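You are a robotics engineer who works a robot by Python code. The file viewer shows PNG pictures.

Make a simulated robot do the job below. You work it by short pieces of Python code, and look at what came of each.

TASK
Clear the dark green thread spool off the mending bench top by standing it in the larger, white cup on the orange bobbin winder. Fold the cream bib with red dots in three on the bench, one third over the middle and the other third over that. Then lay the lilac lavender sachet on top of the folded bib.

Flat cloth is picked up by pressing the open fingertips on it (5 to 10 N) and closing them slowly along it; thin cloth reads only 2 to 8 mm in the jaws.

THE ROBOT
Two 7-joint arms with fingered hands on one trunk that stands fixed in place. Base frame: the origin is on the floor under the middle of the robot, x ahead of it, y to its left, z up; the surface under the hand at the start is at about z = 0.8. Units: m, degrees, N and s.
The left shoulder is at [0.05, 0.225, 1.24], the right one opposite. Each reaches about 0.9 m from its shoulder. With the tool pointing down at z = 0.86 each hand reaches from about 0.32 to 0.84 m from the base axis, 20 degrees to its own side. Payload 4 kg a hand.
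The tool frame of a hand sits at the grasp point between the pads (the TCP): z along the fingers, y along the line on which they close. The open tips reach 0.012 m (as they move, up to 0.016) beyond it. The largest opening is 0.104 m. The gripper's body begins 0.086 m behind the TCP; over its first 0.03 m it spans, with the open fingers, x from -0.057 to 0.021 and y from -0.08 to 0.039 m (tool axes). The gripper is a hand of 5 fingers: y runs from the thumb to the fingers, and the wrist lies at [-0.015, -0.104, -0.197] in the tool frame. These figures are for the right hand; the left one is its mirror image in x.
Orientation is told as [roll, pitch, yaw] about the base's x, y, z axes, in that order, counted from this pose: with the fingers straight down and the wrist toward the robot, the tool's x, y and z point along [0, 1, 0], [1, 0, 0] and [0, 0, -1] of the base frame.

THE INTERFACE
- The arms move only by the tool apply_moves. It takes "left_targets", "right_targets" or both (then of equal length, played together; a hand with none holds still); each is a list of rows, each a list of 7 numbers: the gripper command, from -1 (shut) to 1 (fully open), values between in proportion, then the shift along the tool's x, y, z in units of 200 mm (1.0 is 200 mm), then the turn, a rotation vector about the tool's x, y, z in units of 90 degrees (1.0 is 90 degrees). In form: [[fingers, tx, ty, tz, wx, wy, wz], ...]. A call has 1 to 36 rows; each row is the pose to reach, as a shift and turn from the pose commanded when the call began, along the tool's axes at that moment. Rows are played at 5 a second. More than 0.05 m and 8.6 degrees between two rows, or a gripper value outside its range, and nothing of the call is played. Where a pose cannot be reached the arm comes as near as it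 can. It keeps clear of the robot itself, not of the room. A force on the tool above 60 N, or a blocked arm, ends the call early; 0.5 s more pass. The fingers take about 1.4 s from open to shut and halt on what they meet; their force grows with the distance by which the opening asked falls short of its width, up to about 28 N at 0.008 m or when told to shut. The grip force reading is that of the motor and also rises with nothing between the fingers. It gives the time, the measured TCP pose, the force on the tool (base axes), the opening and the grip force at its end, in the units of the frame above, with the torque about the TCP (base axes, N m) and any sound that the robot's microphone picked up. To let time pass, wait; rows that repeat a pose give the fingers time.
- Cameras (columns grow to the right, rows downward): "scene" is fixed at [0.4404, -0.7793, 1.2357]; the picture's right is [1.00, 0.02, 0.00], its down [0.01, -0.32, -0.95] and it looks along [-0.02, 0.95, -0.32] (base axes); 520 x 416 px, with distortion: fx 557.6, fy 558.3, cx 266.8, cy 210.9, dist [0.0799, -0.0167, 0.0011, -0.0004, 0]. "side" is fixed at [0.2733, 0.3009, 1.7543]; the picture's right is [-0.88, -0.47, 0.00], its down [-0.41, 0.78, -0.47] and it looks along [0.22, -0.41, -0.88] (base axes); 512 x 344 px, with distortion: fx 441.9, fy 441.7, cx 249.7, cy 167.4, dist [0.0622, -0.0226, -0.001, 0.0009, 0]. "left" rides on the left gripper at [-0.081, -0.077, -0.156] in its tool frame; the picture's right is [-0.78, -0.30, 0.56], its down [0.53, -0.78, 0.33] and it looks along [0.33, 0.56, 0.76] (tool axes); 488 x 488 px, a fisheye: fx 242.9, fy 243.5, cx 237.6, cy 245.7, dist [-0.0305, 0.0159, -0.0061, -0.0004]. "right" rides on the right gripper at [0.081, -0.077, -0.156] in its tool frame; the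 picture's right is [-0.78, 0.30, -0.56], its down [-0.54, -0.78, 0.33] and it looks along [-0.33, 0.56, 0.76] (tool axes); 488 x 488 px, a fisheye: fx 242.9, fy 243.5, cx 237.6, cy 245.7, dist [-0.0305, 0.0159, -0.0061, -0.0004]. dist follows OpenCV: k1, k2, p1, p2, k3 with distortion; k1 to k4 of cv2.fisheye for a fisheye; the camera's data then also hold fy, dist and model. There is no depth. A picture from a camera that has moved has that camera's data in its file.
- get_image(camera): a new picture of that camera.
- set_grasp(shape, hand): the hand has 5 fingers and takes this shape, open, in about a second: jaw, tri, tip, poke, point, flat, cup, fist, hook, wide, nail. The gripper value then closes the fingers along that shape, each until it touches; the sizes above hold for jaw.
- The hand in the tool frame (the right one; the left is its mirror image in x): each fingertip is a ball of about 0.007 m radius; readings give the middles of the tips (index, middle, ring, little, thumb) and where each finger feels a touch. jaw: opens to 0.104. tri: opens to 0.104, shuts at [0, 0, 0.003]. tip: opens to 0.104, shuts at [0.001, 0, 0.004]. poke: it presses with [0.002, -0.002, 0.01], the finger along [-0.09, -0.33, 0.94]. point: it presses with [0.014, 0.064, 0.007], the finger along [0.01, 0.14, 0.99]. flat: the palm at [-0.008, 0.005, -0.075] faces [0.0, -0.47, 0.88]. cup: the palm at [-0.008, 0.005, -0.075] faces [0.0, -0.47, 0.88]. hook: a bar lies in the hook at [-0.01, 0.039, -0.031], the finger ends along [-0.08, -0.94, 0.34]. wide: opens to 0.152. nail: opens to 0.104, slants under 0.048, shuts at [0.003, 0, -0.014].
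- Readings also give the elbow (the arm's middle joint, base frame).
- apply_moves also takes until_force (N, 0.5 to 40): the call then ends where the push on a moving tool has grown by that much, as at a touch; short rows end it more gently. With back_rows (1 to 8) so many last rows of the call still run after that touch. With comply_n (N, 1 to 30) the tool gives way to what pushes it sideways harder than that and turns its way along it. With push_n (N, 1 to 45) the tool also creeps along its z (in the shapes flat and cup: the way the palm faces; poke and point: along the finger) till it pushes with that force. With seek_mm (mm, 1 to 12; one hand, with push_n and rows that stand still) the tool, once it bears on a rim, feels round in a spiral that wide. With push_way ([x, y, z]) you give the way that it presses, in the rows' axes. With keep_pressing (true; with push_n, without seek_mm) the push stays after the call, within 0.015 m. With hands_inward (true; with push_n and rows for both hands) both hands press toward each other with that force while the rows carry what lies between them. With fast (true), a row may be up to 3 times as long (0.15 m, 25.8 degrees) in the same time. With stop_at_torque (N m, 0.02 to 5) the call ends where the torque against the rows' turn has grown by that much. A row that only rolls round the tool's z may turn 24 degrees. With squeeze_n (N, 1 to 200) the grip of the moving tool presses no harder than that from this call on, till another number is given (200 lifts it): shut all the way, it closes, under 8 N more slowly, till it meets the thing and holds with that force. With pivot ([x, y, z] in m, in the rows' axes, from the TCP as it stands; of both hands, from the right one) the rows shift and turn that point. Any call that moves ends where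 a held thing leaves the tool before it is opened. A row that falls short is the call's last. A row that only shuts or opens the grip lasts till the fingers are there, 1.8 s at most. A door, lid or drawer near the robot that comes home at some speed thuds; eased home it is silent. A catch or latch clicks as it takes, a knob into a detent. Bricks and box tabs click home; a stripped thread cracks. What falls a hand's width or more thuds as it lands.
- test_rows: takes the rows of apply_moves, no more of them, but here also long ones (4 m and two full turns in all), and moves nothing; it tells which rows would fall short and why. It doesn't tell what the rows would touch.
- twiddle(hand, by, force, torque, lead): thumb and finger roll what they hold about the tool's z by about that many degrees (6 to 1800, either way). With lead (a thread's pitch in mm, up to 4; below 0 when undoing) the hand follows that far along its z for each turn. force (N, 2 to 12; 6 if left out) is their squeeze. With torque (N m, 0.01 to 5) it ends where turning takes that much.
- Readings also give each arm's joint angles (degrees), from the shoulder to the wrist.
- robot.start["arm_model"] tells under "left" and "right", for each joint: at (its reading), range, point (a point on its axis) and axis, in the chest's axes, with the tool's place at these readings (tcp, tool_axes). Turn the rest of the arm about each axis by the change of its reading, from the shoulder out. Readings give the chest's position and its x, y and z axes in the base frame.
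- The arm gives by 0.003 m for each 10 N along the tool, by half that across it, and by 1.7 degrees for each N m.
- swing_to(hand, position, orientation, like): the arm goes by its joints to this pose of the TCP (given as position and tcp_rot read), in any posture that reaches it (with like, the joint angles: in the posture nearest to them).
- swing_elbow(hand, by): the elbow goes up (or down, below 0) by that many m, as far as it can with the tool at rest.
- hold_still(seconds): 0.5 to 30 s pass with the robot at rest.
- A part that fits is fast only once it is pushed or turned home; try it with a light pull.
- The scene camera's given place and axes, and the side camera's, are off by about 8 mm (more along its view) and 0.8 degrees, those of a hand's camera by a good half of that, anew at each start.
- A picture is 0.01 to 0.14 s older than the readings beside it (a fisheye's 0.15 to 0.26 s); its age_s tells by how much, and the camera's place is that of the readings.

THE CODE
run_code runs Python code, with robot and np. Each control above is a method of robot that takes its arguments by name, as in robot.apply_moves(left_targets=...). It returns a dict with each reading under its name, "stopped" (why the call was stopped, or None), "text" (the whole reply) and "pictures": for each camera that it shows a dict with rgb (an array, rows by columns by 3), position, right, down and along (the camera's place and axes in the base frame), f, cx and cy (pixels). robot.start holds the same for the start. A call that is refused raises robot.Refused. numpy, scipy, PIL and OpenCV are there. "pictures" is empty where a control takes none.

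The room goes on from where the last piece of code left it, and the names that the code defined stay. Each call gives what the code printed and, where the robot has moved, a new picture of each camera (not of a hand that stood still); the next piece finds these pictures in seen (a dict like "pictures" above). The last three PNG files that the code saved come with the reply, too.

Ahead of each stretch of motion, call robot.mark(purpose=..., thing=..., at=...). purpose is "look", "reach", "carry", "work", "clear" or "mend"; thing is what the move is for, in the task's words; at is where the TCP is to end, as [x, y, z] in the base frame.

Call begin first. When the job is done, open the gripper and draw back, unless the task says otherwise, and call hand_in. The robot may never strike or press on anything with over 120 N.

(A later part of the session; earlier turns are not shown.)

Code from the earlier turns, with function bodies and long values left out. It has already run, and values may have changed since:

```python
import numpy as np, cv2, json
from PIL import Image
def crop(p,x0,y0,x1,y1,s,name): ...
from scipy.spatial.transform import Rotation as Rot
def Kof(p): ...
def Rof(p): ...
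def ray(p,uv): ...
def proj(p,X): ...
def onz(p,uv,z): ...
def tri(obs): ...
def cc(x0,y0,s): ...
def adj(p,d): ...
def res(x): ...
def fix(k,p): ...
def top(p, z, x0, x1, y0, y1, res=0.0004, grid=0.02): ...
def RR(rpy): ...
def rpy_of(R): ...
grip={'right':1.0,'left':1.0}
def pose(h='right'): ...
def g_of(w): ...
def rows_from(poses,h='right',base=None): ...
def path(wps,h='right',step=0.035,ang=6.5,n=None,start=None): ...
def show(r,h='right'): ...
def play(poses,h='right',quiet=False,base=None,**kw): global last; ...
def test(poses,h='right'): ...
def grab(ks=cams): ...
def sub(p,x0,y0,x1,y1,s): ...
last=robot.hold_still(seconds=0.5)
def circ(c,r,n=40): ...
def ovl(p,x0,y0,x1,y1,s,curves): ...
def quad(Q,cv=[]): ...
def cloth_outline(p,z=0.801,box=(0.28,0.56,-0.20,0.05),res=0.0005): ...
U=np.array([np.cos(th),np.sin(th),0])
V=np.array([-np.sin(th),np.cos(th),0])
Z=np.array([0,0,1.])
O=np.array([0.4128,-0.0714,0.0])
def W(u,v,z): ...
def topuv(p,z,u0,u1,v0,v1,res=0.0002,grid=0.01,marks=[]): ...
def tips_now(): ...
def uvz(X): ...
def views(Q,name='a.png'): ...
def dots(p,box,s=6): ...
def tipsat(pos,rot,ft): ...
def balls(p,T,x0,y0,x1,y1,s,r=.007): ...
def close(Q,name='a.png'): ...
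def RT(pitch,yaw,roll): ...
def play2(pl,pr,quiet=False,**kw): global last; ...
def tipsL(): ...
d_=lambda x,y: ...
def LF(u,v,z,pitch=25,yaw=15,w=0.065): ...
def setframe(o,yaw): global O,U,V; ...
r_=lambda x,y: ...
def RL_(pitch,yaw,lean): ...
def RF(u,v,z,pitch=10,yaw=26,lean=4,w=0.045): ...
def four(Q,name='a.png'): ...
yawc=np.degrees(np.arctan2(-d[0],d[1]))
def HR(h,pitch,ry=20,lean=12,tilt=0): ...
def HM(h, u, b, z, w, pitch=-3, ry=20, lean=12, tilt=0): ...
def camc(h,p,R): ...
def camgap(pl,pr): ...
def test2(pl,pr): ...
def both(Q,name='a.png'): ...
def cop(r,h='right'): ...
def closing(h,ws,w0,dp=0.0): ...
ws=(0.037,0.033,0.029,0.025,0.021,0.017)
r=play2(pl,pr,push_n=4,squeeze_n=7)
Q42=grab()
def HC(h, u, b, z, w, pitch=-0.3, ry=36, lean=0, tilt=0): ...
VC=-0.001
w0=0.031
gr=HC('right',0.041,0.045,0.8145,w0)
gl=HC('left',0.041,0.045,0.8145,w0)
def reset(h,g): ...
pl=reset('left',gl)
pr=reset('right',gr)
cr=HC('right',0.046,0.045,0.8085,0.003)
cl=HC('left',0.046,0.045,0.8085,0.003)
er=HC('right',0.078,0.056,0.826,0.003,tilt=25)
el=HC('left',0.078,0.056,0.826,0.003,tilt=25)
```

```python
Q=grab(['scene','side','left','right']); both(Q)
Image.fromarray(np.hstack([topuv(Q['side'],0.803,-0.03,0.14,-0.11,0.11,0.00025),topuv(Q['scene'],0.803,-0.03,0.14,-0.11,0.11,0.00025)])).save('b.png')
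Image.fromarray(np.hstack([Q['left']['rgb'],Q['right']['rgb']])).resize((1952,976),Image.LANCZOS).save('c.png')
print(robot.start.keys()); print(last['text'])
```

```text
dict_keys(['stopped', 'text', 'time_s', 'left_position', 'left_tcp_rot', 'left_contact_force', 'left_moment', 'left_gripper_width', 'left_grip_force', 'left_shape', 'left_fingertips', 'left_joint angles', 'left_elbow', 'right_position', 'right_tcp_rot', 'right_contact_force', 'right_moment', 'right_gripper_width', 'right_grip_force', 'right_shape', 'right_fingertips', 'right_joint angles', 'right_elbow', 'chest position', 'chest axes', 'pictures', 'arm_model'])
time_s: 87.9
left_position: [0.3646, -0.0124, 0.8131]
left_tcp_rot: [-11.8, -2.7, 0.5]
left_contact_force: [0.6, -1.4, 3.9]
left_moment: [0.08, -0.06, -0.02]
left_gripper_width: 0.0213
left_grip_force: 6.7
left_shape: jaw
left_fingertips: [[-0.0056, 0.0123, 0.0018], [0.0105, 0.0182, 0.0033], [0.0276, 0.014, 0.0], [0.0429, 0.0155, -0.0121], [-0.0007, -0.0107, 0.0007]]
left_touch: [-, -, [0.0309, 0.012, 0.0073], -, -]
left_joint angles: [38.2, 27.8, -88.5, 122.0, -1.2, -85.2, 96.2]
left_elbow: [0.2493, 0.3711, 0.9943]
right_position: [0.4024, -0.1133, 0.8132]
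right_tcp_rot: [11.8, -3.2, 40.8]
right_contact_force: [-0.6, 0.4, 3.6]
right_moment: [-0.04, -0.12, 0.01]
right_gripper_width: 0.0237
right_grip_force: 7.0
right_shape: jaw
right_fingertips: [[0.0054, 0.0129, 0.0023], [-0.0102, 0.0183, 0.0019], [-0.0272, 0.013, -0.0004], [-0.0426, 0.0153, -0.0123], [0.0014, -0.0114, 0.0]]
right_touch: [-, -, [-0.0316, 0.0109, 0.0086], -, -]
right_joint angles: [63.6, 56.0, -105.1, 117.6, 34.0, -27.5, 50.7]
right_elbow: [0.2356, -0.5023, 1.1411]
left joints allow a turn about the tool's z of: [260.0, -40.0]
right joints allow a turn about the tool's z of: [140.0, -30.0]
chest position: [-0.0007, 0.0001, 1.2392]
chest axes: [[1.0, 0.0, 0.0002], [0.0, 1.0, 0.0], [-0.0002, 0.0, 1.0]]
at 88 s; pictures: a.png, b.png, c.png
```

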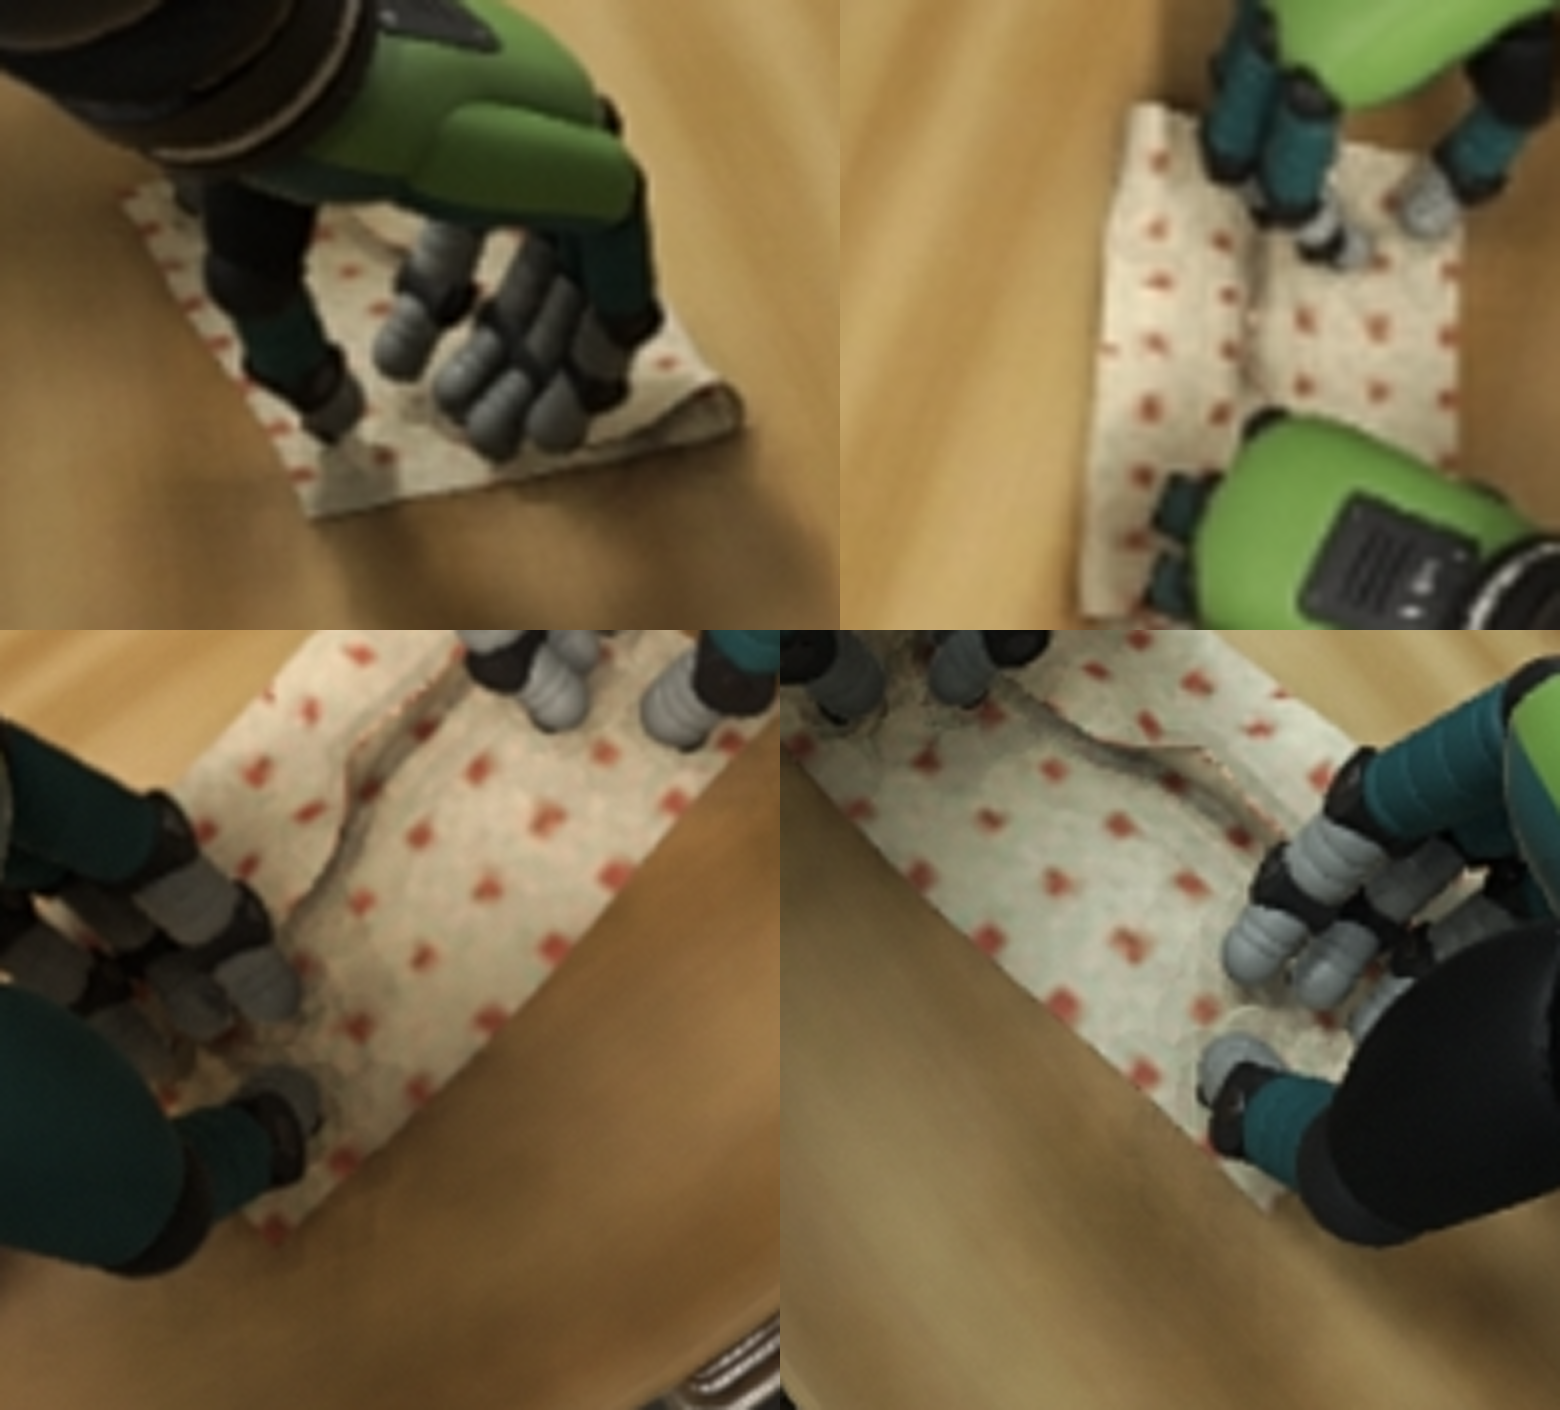

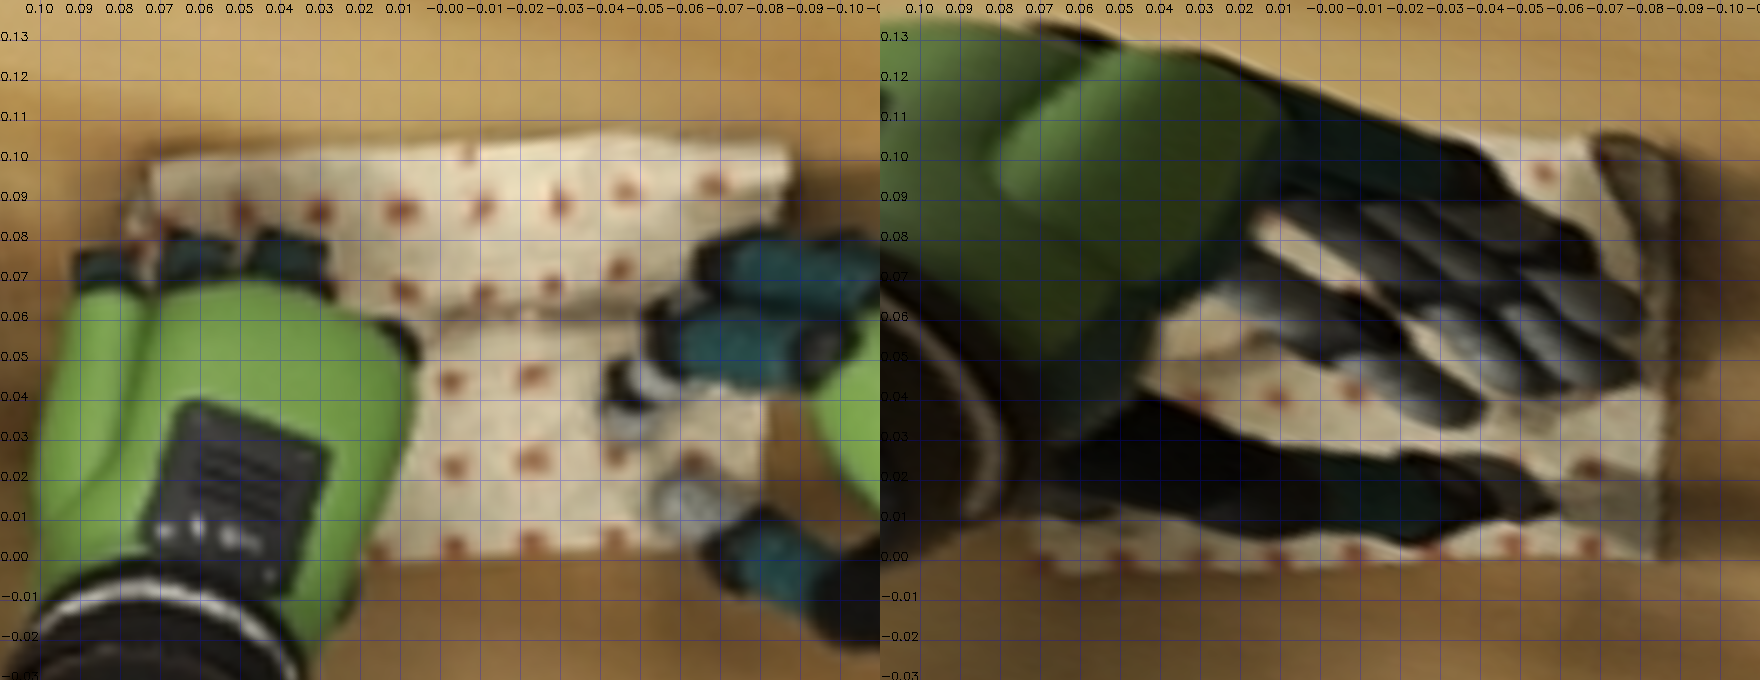

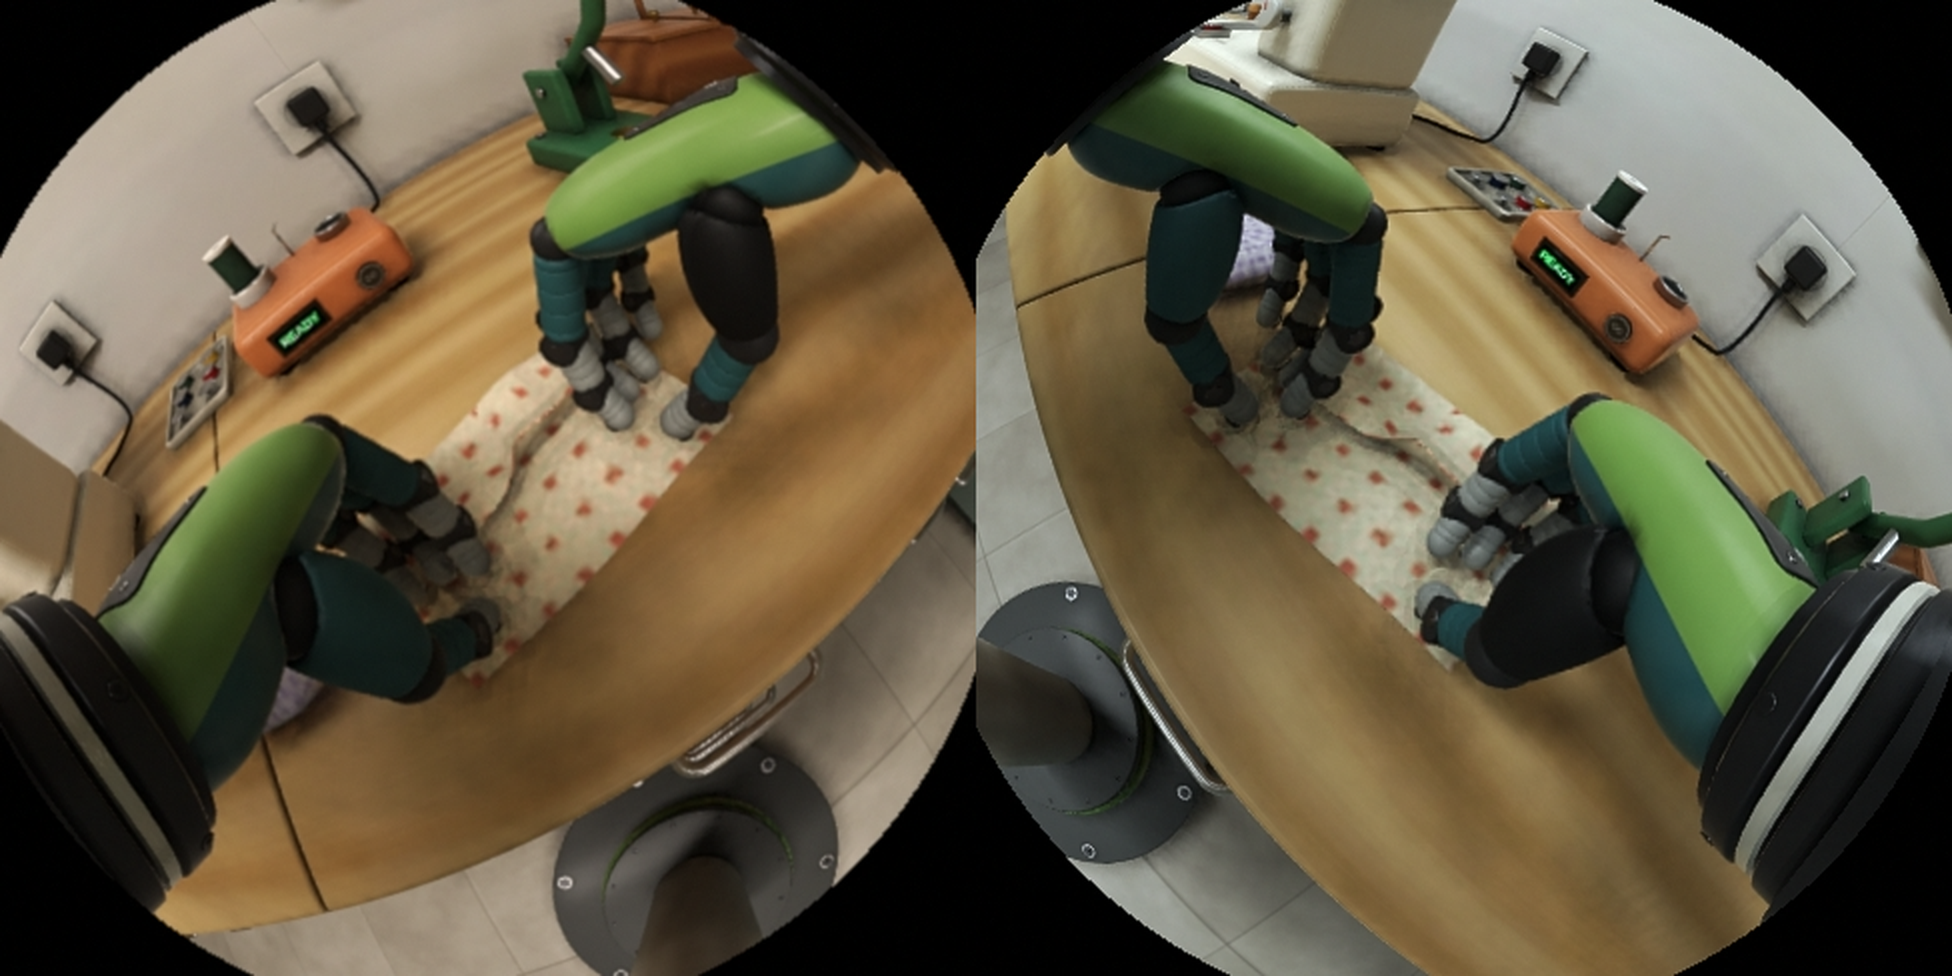

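```python
robot.mark(purpose='mend',thing='cream bib with red dots (near third)',at=[float(x) for x in np.round(gr[0]-Z*0.006,4)])
dl=[(gl[0]-Z*d,gl[1],gl[2]) for d in (0.003,0.005)]
dr=[(gr[0]-Z*d,gr[1],gr[2]) for d in (0.003,0.005)]
r=play2(pl+dl,pr+dr,squeeze_n=3)
cop(r,'left');cop(r,'right')
print(np.round([uvz(x) for x in tipsL()],4)); print(np.round([uvz(x) for x in tips_now()],4))
```

```text
t 90.4 stopped None
  position [0.3609, -0.0092, 0.8123]
  tcp_rot [-0.4, -0.3, -14.6]
  contact_force [0.1, -1.0, 1.5]
  moment [-0.01, -0.03, 0.0]
  gripper_width 0.0307
  grip_force 0.1
  fingertips [[-0.0058, 0.0219, 0.0048], [0.0113, 0.022, 0.0036], [0.0273, 0.0232, -0.0003], [0.0427, 0.0251, -0.012], [0.0006, -0.0239, 0.0033]]
  joint angles [45.0, 26.4, -92.3, 121.3, 7.3, -85.6, 81.1]
  elbow [0.274, 0.3636, 1.0107]
t 90.4 stopped None
  position [0.4011, -0.1183, 0.8126]
  tcp_rot [0.0, -0.1, 56.8]
  contact_force [-0.4, -0.4, -0.8]
  moment [-0.02, -0.02, -0.05]
  gripper_width 0.0293
  grip_force 0.2
  fingertips [[0.0062, 0.0232, 0.0049], [-0.0111, 0.0233, 0.0037], [-0.0273, 0.0232, 0.0002], [-0.0431, 0.0245, -0.0119], [-0.0002, -0.0231, 0.0038]]
  joint angles [72.0, 52.5, -112.9, 118.4, 38.1, -30.4, 34.1]
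  elbow [0.2647, -0.4928, 1.1613]
left cop tool x,y [0.0068 0.018 ] F [ 0.1 -1.   1.5]
right cop tool x,y [ 0.0365 -0.0018] F [-0.4 -0.4 -0.8]
[[[0.037  0.0387 0.8077]]

 [[0.0471 0.0525 0.8087]]

 [[0.0573 0.0649 0.8125]]

 [[0.0678 0.0764 0.8241]]

 [[0.0035 0.0705 0.8089]]]
[[[ 0.0363 -0.0415  0.8077]]

 [[ 0.0465 -0.0554  0.8089]]

 [[ 0.0559 -0.0686  0.8124]]

 [[ 0.0662 -0.0807  0.8245]]

 [[ 0.0025 -0.0738  0.8088]]]
at 90 s; pictures: scene, right, left, side
```

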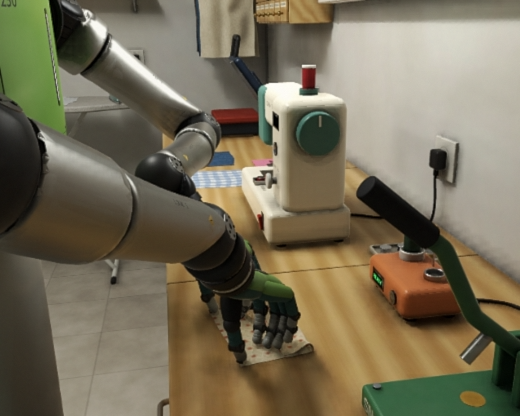

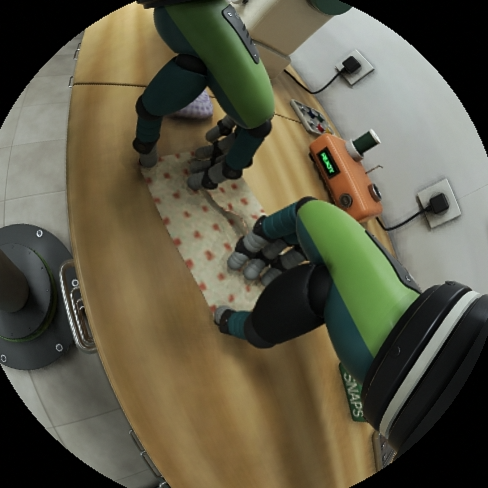

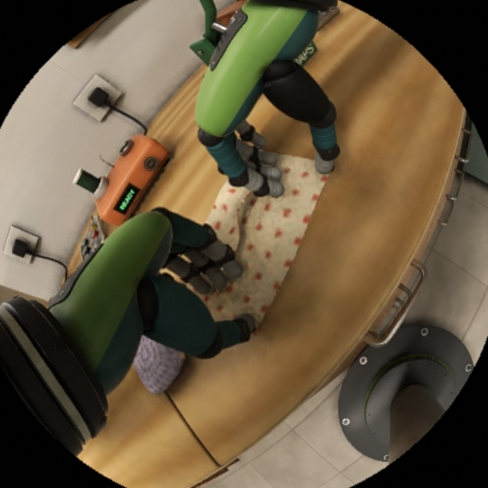

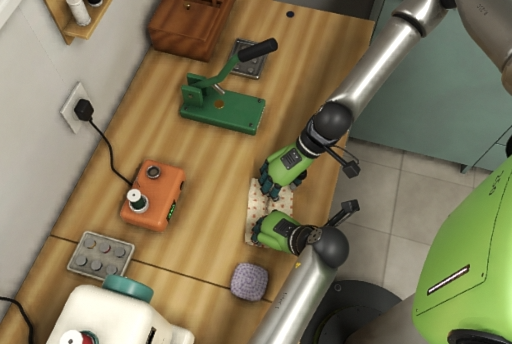

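```python
Q=grab(['scene','side','left','right']); both(Q)
Image.fromarray(np.hstack([sub(Q['left'],270,120,370,220,8),sub(Q['right'],110,115,210,215,8)])).save('b.png')
Image.fromarray(np.hstack([topuv(Q['left'],0.802,-0.03,0.09,-0.11,0.11,0.00025,marks=list(tipsL())+list(tips_now())),topuv(Q['right'],0.802,-0.03,0.09,-0.11,0.11,0.00025,marks=list(tipsL())+list(tips_now()))])).save('c.png')
```

```text
at 90 s; pictures: a.png, b.png, c.png
```

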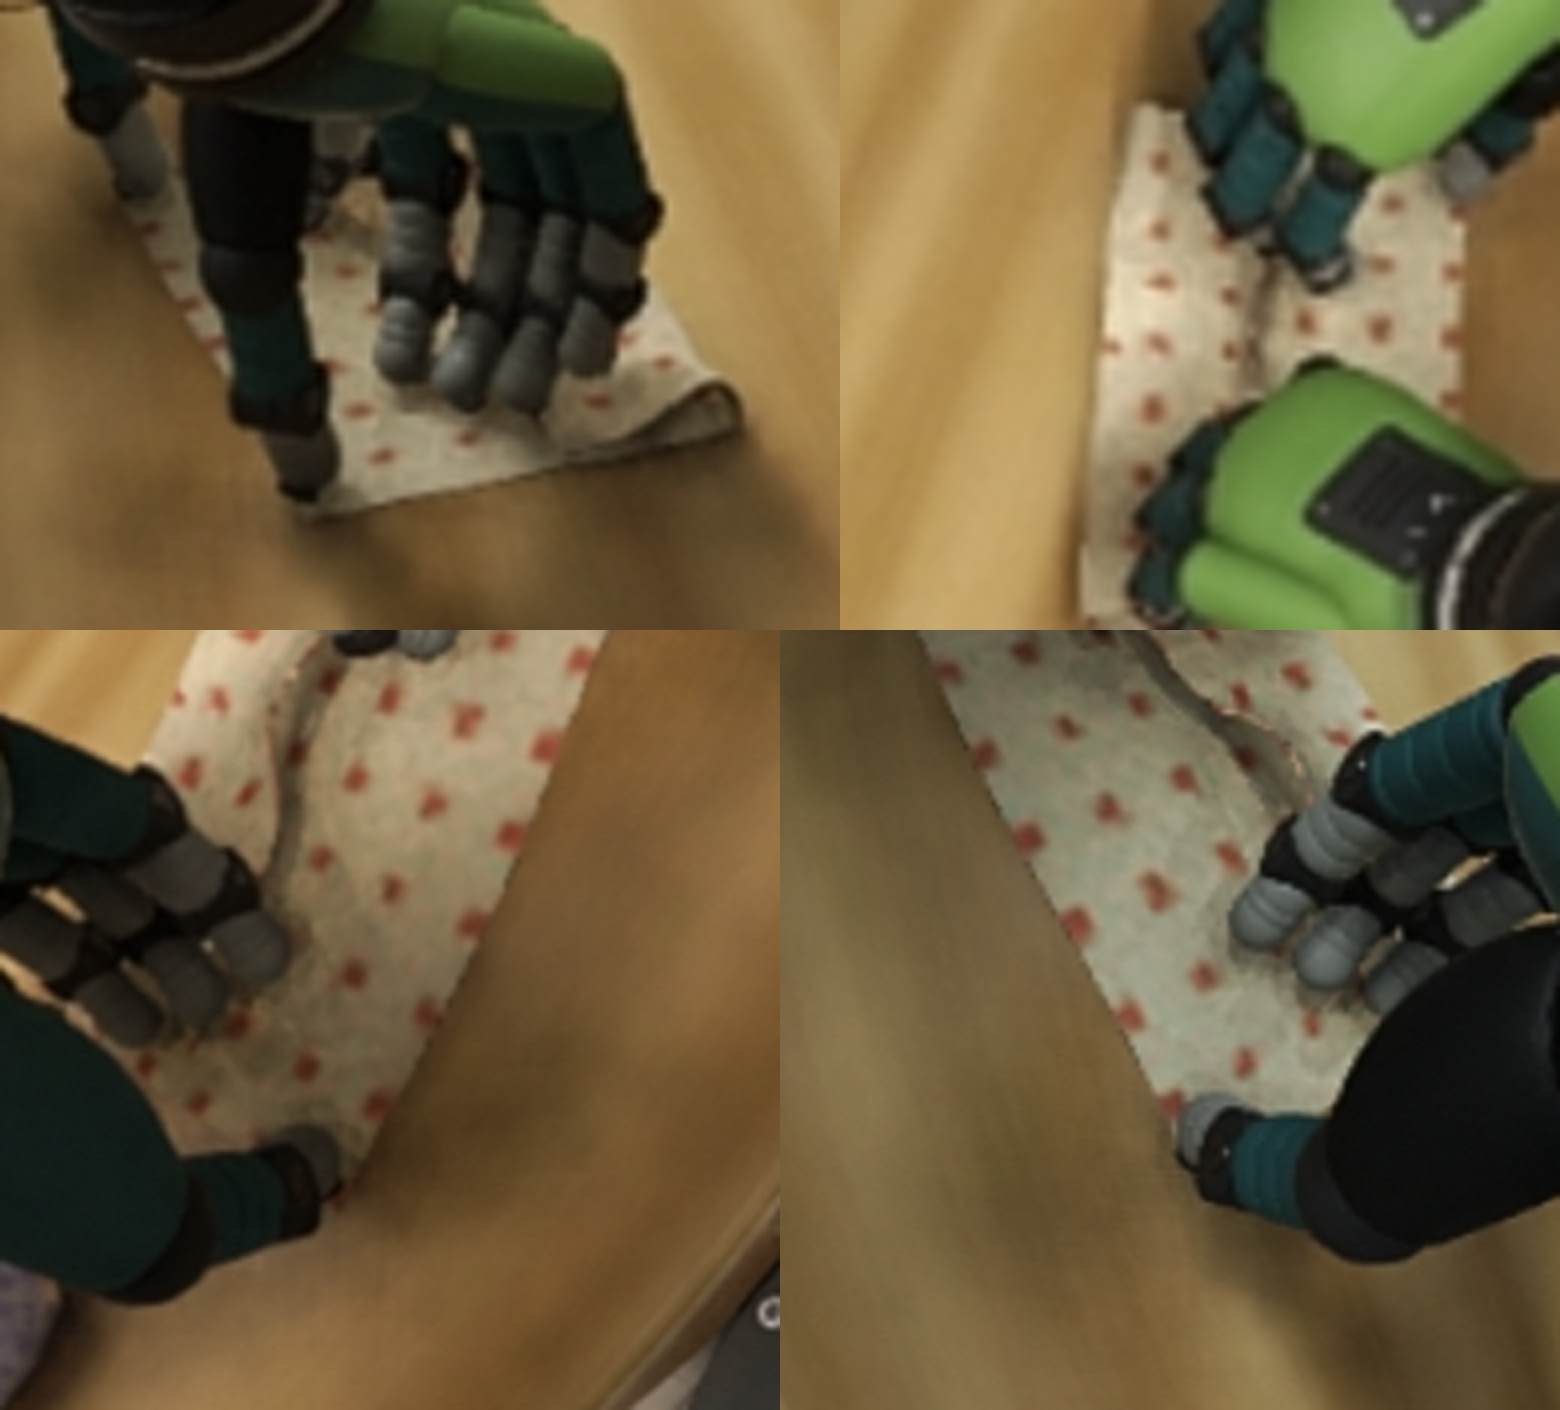

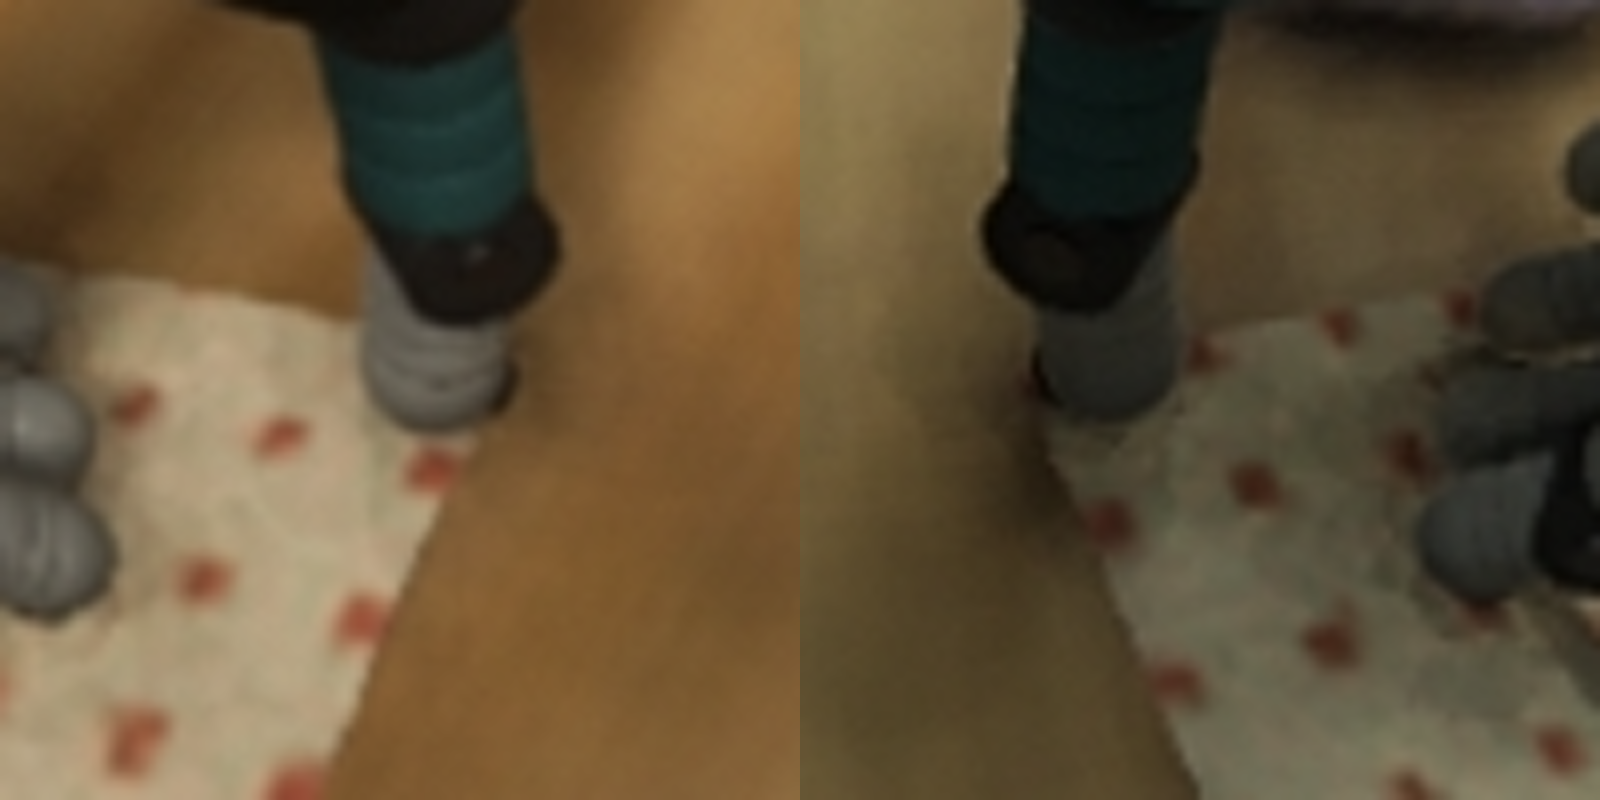

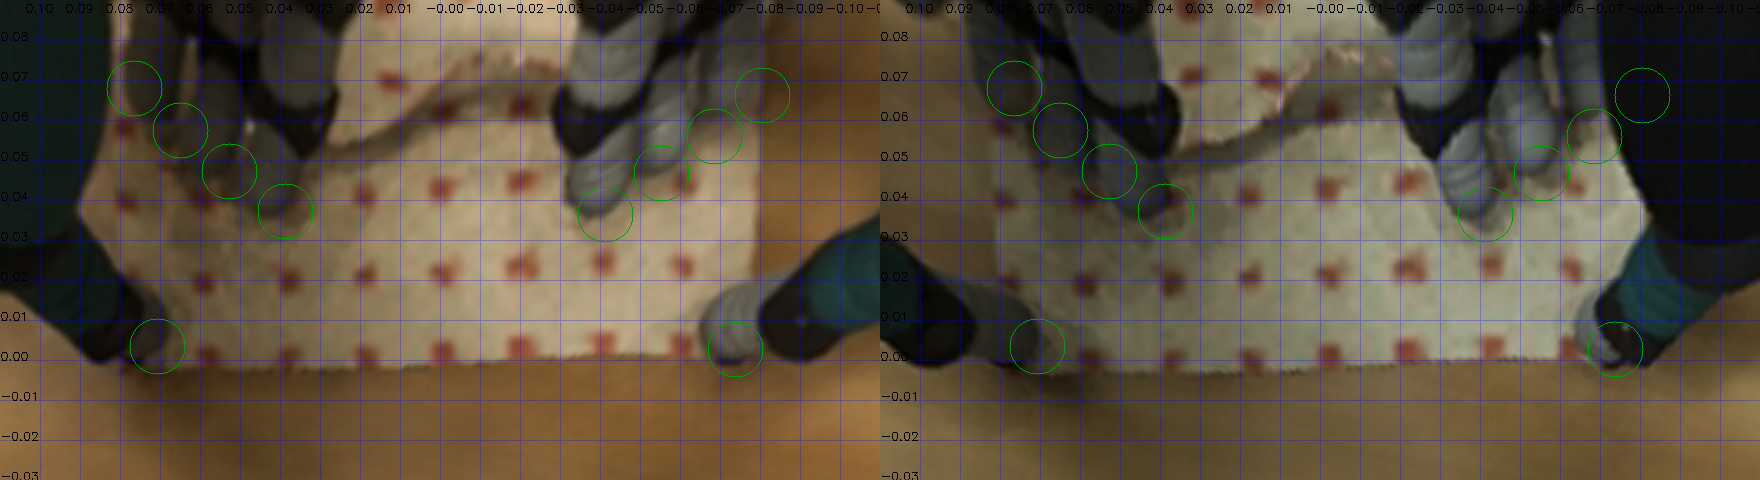

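```python
robot.mark(purpose='work',thing='cream bib with red dots (near third)',at=[0.405,-0.112,0.812])
def lead(h,ws,shifts):
    p,R=pose(h); y=R[:,1].copy(); y[2]=0; y/=np.linalg.norm(y)
    return [(p+y*s,R,g_of(w)) for w,s in zip(ws,shifts)]
ws=[0.031,0.031,0.031]; sh=[0,0,0]
r=play2(lead('left',ws,sh),lead('right',ws,sh),push_n=5)
cop(r,'left');cop(r,'right')
def tipsuv():
    print('L',np.round([uvz(x).ravel() for x in tipsL()],4).tolist()); print('R',np.round([uvz(x).ravel() for x in tips_now()],4).tolist())
tipsuv()
```

```text
t 91.5 stopped None
  position [0.361, -0.0093, 0.8125]
  tcp_rot [-0.4, -0.2, -14.6]
  contact_force [0.5, 0.0, 5.3]
  moment [0.06, 0.12, -0.04]
  gripper_width 0.0299
  grip_force 0.1
  fingertips [[-0.0058, 0.0219, 0.0048], [0.0113, 0.022, 0.0036], [0.0273, 0.0232, -0.0003], [0.0427, 0.0251, -0.012], [0.0006, -0.0239, 0.0033]]
  joint angles [45.0, 26.3, -92.2, 121.3, 7.5, -85.7, 81.1]
  elbow [0.2796, 0.3653, 1.0113]
  left_touch [None, None, None, None, [-0.0044, -0.0253, 0.0117]]
t 91.5 stopped None
  position [0.4015, -0.1181, 0.8122]
  tcp_rot [0.0, -0.1, 56.9]
  contact_force [0.7, 0.0, 4.1]
  moment [-0.11, 0.05, 0.02]
  gripper_width 0.0307
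  grip_force 0.1
  fingertips [[0.0062, 0.0232, 0.0049], [-0.0111, 0.0233, 0.0037], [-0.0273, 0.0232, 0.0002], [-0.0431, 0.0245, -0.0119], [-0.0007, -0.0241, 0.0026]]
  joint angles [72.0, 52.4, -112.9, 118.2, 38.3, -30.4, 34.0]
  elbow [0.2648, -0.4916, 1.1629]
  left_touch [None, None, None, None, [-0.0044, -0.0253, 0.0117]]
left cop tool x,y [ 0.0049 -0.026 ] F [0.5 0.  5.3]
right cop tool x,y [-0.0026 -0.0303] F [0.7 0.  4.1]
L [[0.0371, 0.0385, 0.8078], [0.0471, 0.0524, 0.8089], [0.0574, 0.0648, 0.8127], [0.0679, 0.0763, 0.8243], [0.0035, 0.0704, 0.8091]]
R [[0.0367, -0.0414, 0.8073], [0.047, -0.0554, 0.8085], [0.0564, -0.0685, 0.812], [0.0667, -0.0806, 0.8241], [0.0025, -0.0748, 0.8096]]
at 92 s; pictures: scene, side
```

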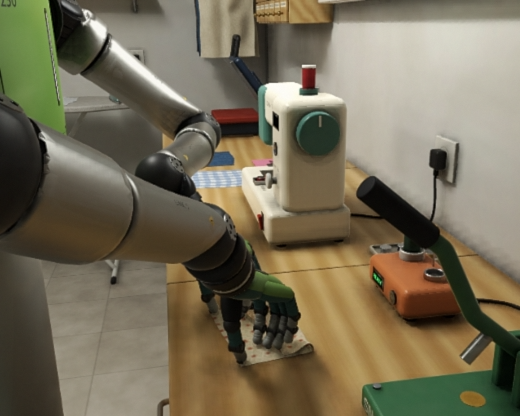

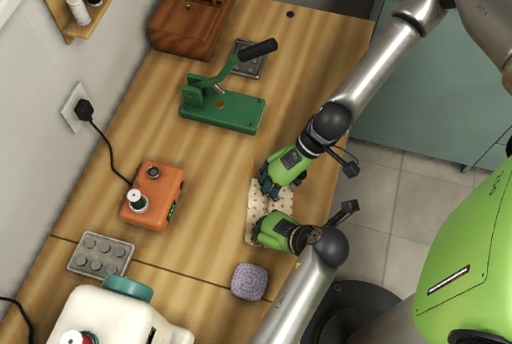

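```python
def lead(h,ws,shifts,dps=None,dz=None):
    p,R=pose(h); y=R[:,1].copy(); y[2]=0; y/=np.linalg.norm(y)
    dps=dps if dps is not None else [0]*len(ws); dz=dz if dz is not None else [0]*len(ws)
    return [(p+y*s+Z*z,Rot.from_rotvec(np.cross(Z,y)*np.radians(d)).as_matrix()@R,g_of(w)) for w,s,d,z in zip(ws,shifts,dps,dz)]
ws=[0.031,0.031,0.031,0.031]; sh=[0,0,0.001,0.002]; dp=[1.5,1.8,1.8,1.8]
r=play2(lead('left',ws,sh,dp),lead('right',ws,sh,dp),push_n=6)
cop(r,'left');cop(r,'right'); tipsuv()
```

```text
t 92.8 stopped None
  position [0.3625, -0.0109, 0.8127]
  tcp_rot [-0.2, 1.3, -14.6]
  contact_force [-0.7, 1.0, 8.1]
  moment [-0.07, -0.17, 0.0]
  gripper_width 0.0277
  grip_force 0.1
  fingertips [[-0.0064, 0.0208, 0.0037], [0.0115, 0.0211, 0.0039], [0.0273, 0.0232, -0.0003], [0.0427, 0.0251, -0.012], [0.0006, -0.0239, 0.0033]]
  joint angles [45.3, 26.0, -91.5, 120.7, 9.5, -85.6, 80.3]
  elbow [0.277, 0.3595, 1.0141]
t 92.8 stopped None
  position [0.4032, -0.1158, 0.8124]
  tcp_rot [0.2, 1.3, 56.8]
  contact_force [0.0, -1.3, 6.7]
  moment [0.1, -0.01, 0.0]
  gripper_width 0.0307
  grip_force 0.1
  fingertips [[0.0066, 0.0215, 0.0042], [-0.0103, 0.0224, 0.0034], [-0.0273, 0.0232, 0.0002], [-0.0431, 0.0245, -0.0119], [-0.0007, -0.0241, 0.0026]]
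  joint angles [72.9, 51.2, -113.3, 117.8, 40.1, -31.6, 33.5]
  elbow [0.2707, -0.4861, 1.165]
left cop tool x,y [-0.0043  0.024 ] F [-0.7  1.   8.1]
right cop tool x,y [0.0083 0.0154] F [ 0.  -1.3  6.7]
L [[0.0366, 0.0367, 0.8086], [0.0472, 0.0511, 0.8083], [0.0582, 0.0627, 0.8124], [0.069, 0.074, 0.824], [0.0043, 0.0684, 0.8099]]
R [[0.0375, -0.0406, 0.8077], [0.0481, -0.0538, 0.8085], [0.0588, -0.0671, 0.8116], [0.0693, -0.079, 0.8236], [0.0048, -0.0732, 0.8103]]
at 93 s; pictures: scene, side
```

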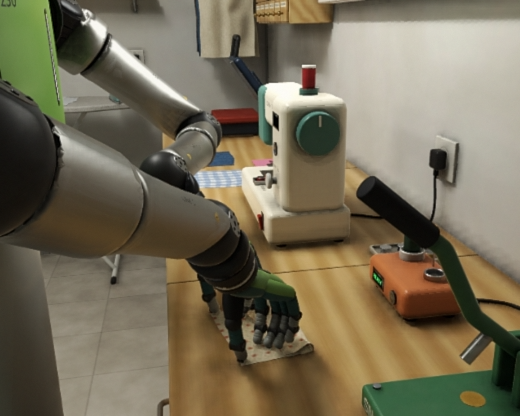

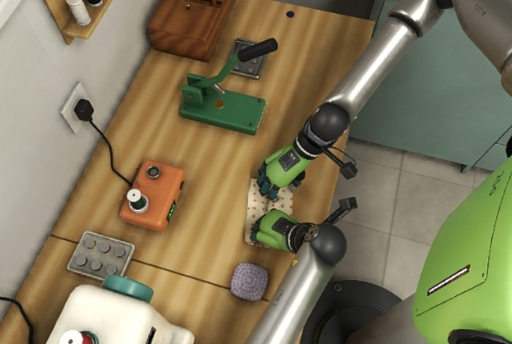

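```python
ws=[0.031,0.027,0.023,0.019]; sh=[0.0005,0.0025,0.0045,0.006]
r=play2(lead('left',ws,sh,[-0.8]*4),lead('right',ws,sh,[-0.6]*4),push_n=6,squeeze_n=4)
cop(r,'left');cop(r,'right'); tipsuv()
Q=grab(['scene','side','left','right']); both(Q)
Image.fromarray(np.hstack([sub(Q['left'],240,110,360,210,7),sub(Q['right'],110,115,230,215,7)])).save('b.png')
```

```text
t 94.1 stopped None
  position [0.368, -0.0114, 0.8124]
  tcp_rot [-0.4, 0.7, -14.7]
  contact_force [1.9, -0.2, 5.0]
  moment [-0.05, -0.1, -0.04]
  gripper_width 0.0205
  grip_force 0.1
  fingertips [[-0.0062, 0.0172, 0.0045], [0.0109, 0.0164, 0.0041], [0.0274, 0.0148, 0.0005], [0.0432, 0.0163, -0.0126], [0.0, -0.0141, 0.0024]]
  joint angles [45.5, 26.0, -91.2, 120.0, 9.3, -84.7, 80.1]
  elbow [0.2818, 0.3608, 1.0116]
t 94.1 stopped None
  position [0.4049, -0.1107, 0.8115]
  tcp_rot [0.1, 0.9, 56.9]
  contact_force [-1.0, 0.3, 4.0]
  moment [0.09, -0.04, 0.02]
  gripper_width 0.0233
  grip_force 4.5
  fingertips [[0.0065, 0.0151, 0.0029], [-0.0112, 0.0187, 0.0025], [-0.0278, 0.0152, 0.0003], [-0.0418, 0.0171, -0.0117], [0.0008, -0.0152, 0.0015]]
  joint angles [72.6, 50.4, -112.8, 117.1, 40.0, -31.6, 33.7]
  elbow [0.2723, -0.4829, 1.162]
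left cop tool x,y [-0.0053  0.017 ] F [ 1.9 -0.2  5. ]
right cop tool x,y [0.0007 0.0253] F [-1.   0.3  4. ]
L [[0.0387, 0.0365, 0.8077], [0.048, 0.0509, 0.808], [0.0564, 0.0652, 0.8115], [0.067, 0.0772, 0.8245], [0.0169, 0.0598, 0.8102]]
R [[0.0358, -0.0403, 0.8084], [0.0491, -0.0525, 0.8087], [0.056, -0.0679, 0.8109], [0.0659, -0.0781, 0.8229], [0.0146, -0.0626, 0.8102]]
at 94 s; pictures: scene, right, left, side, a.png, b.png
```

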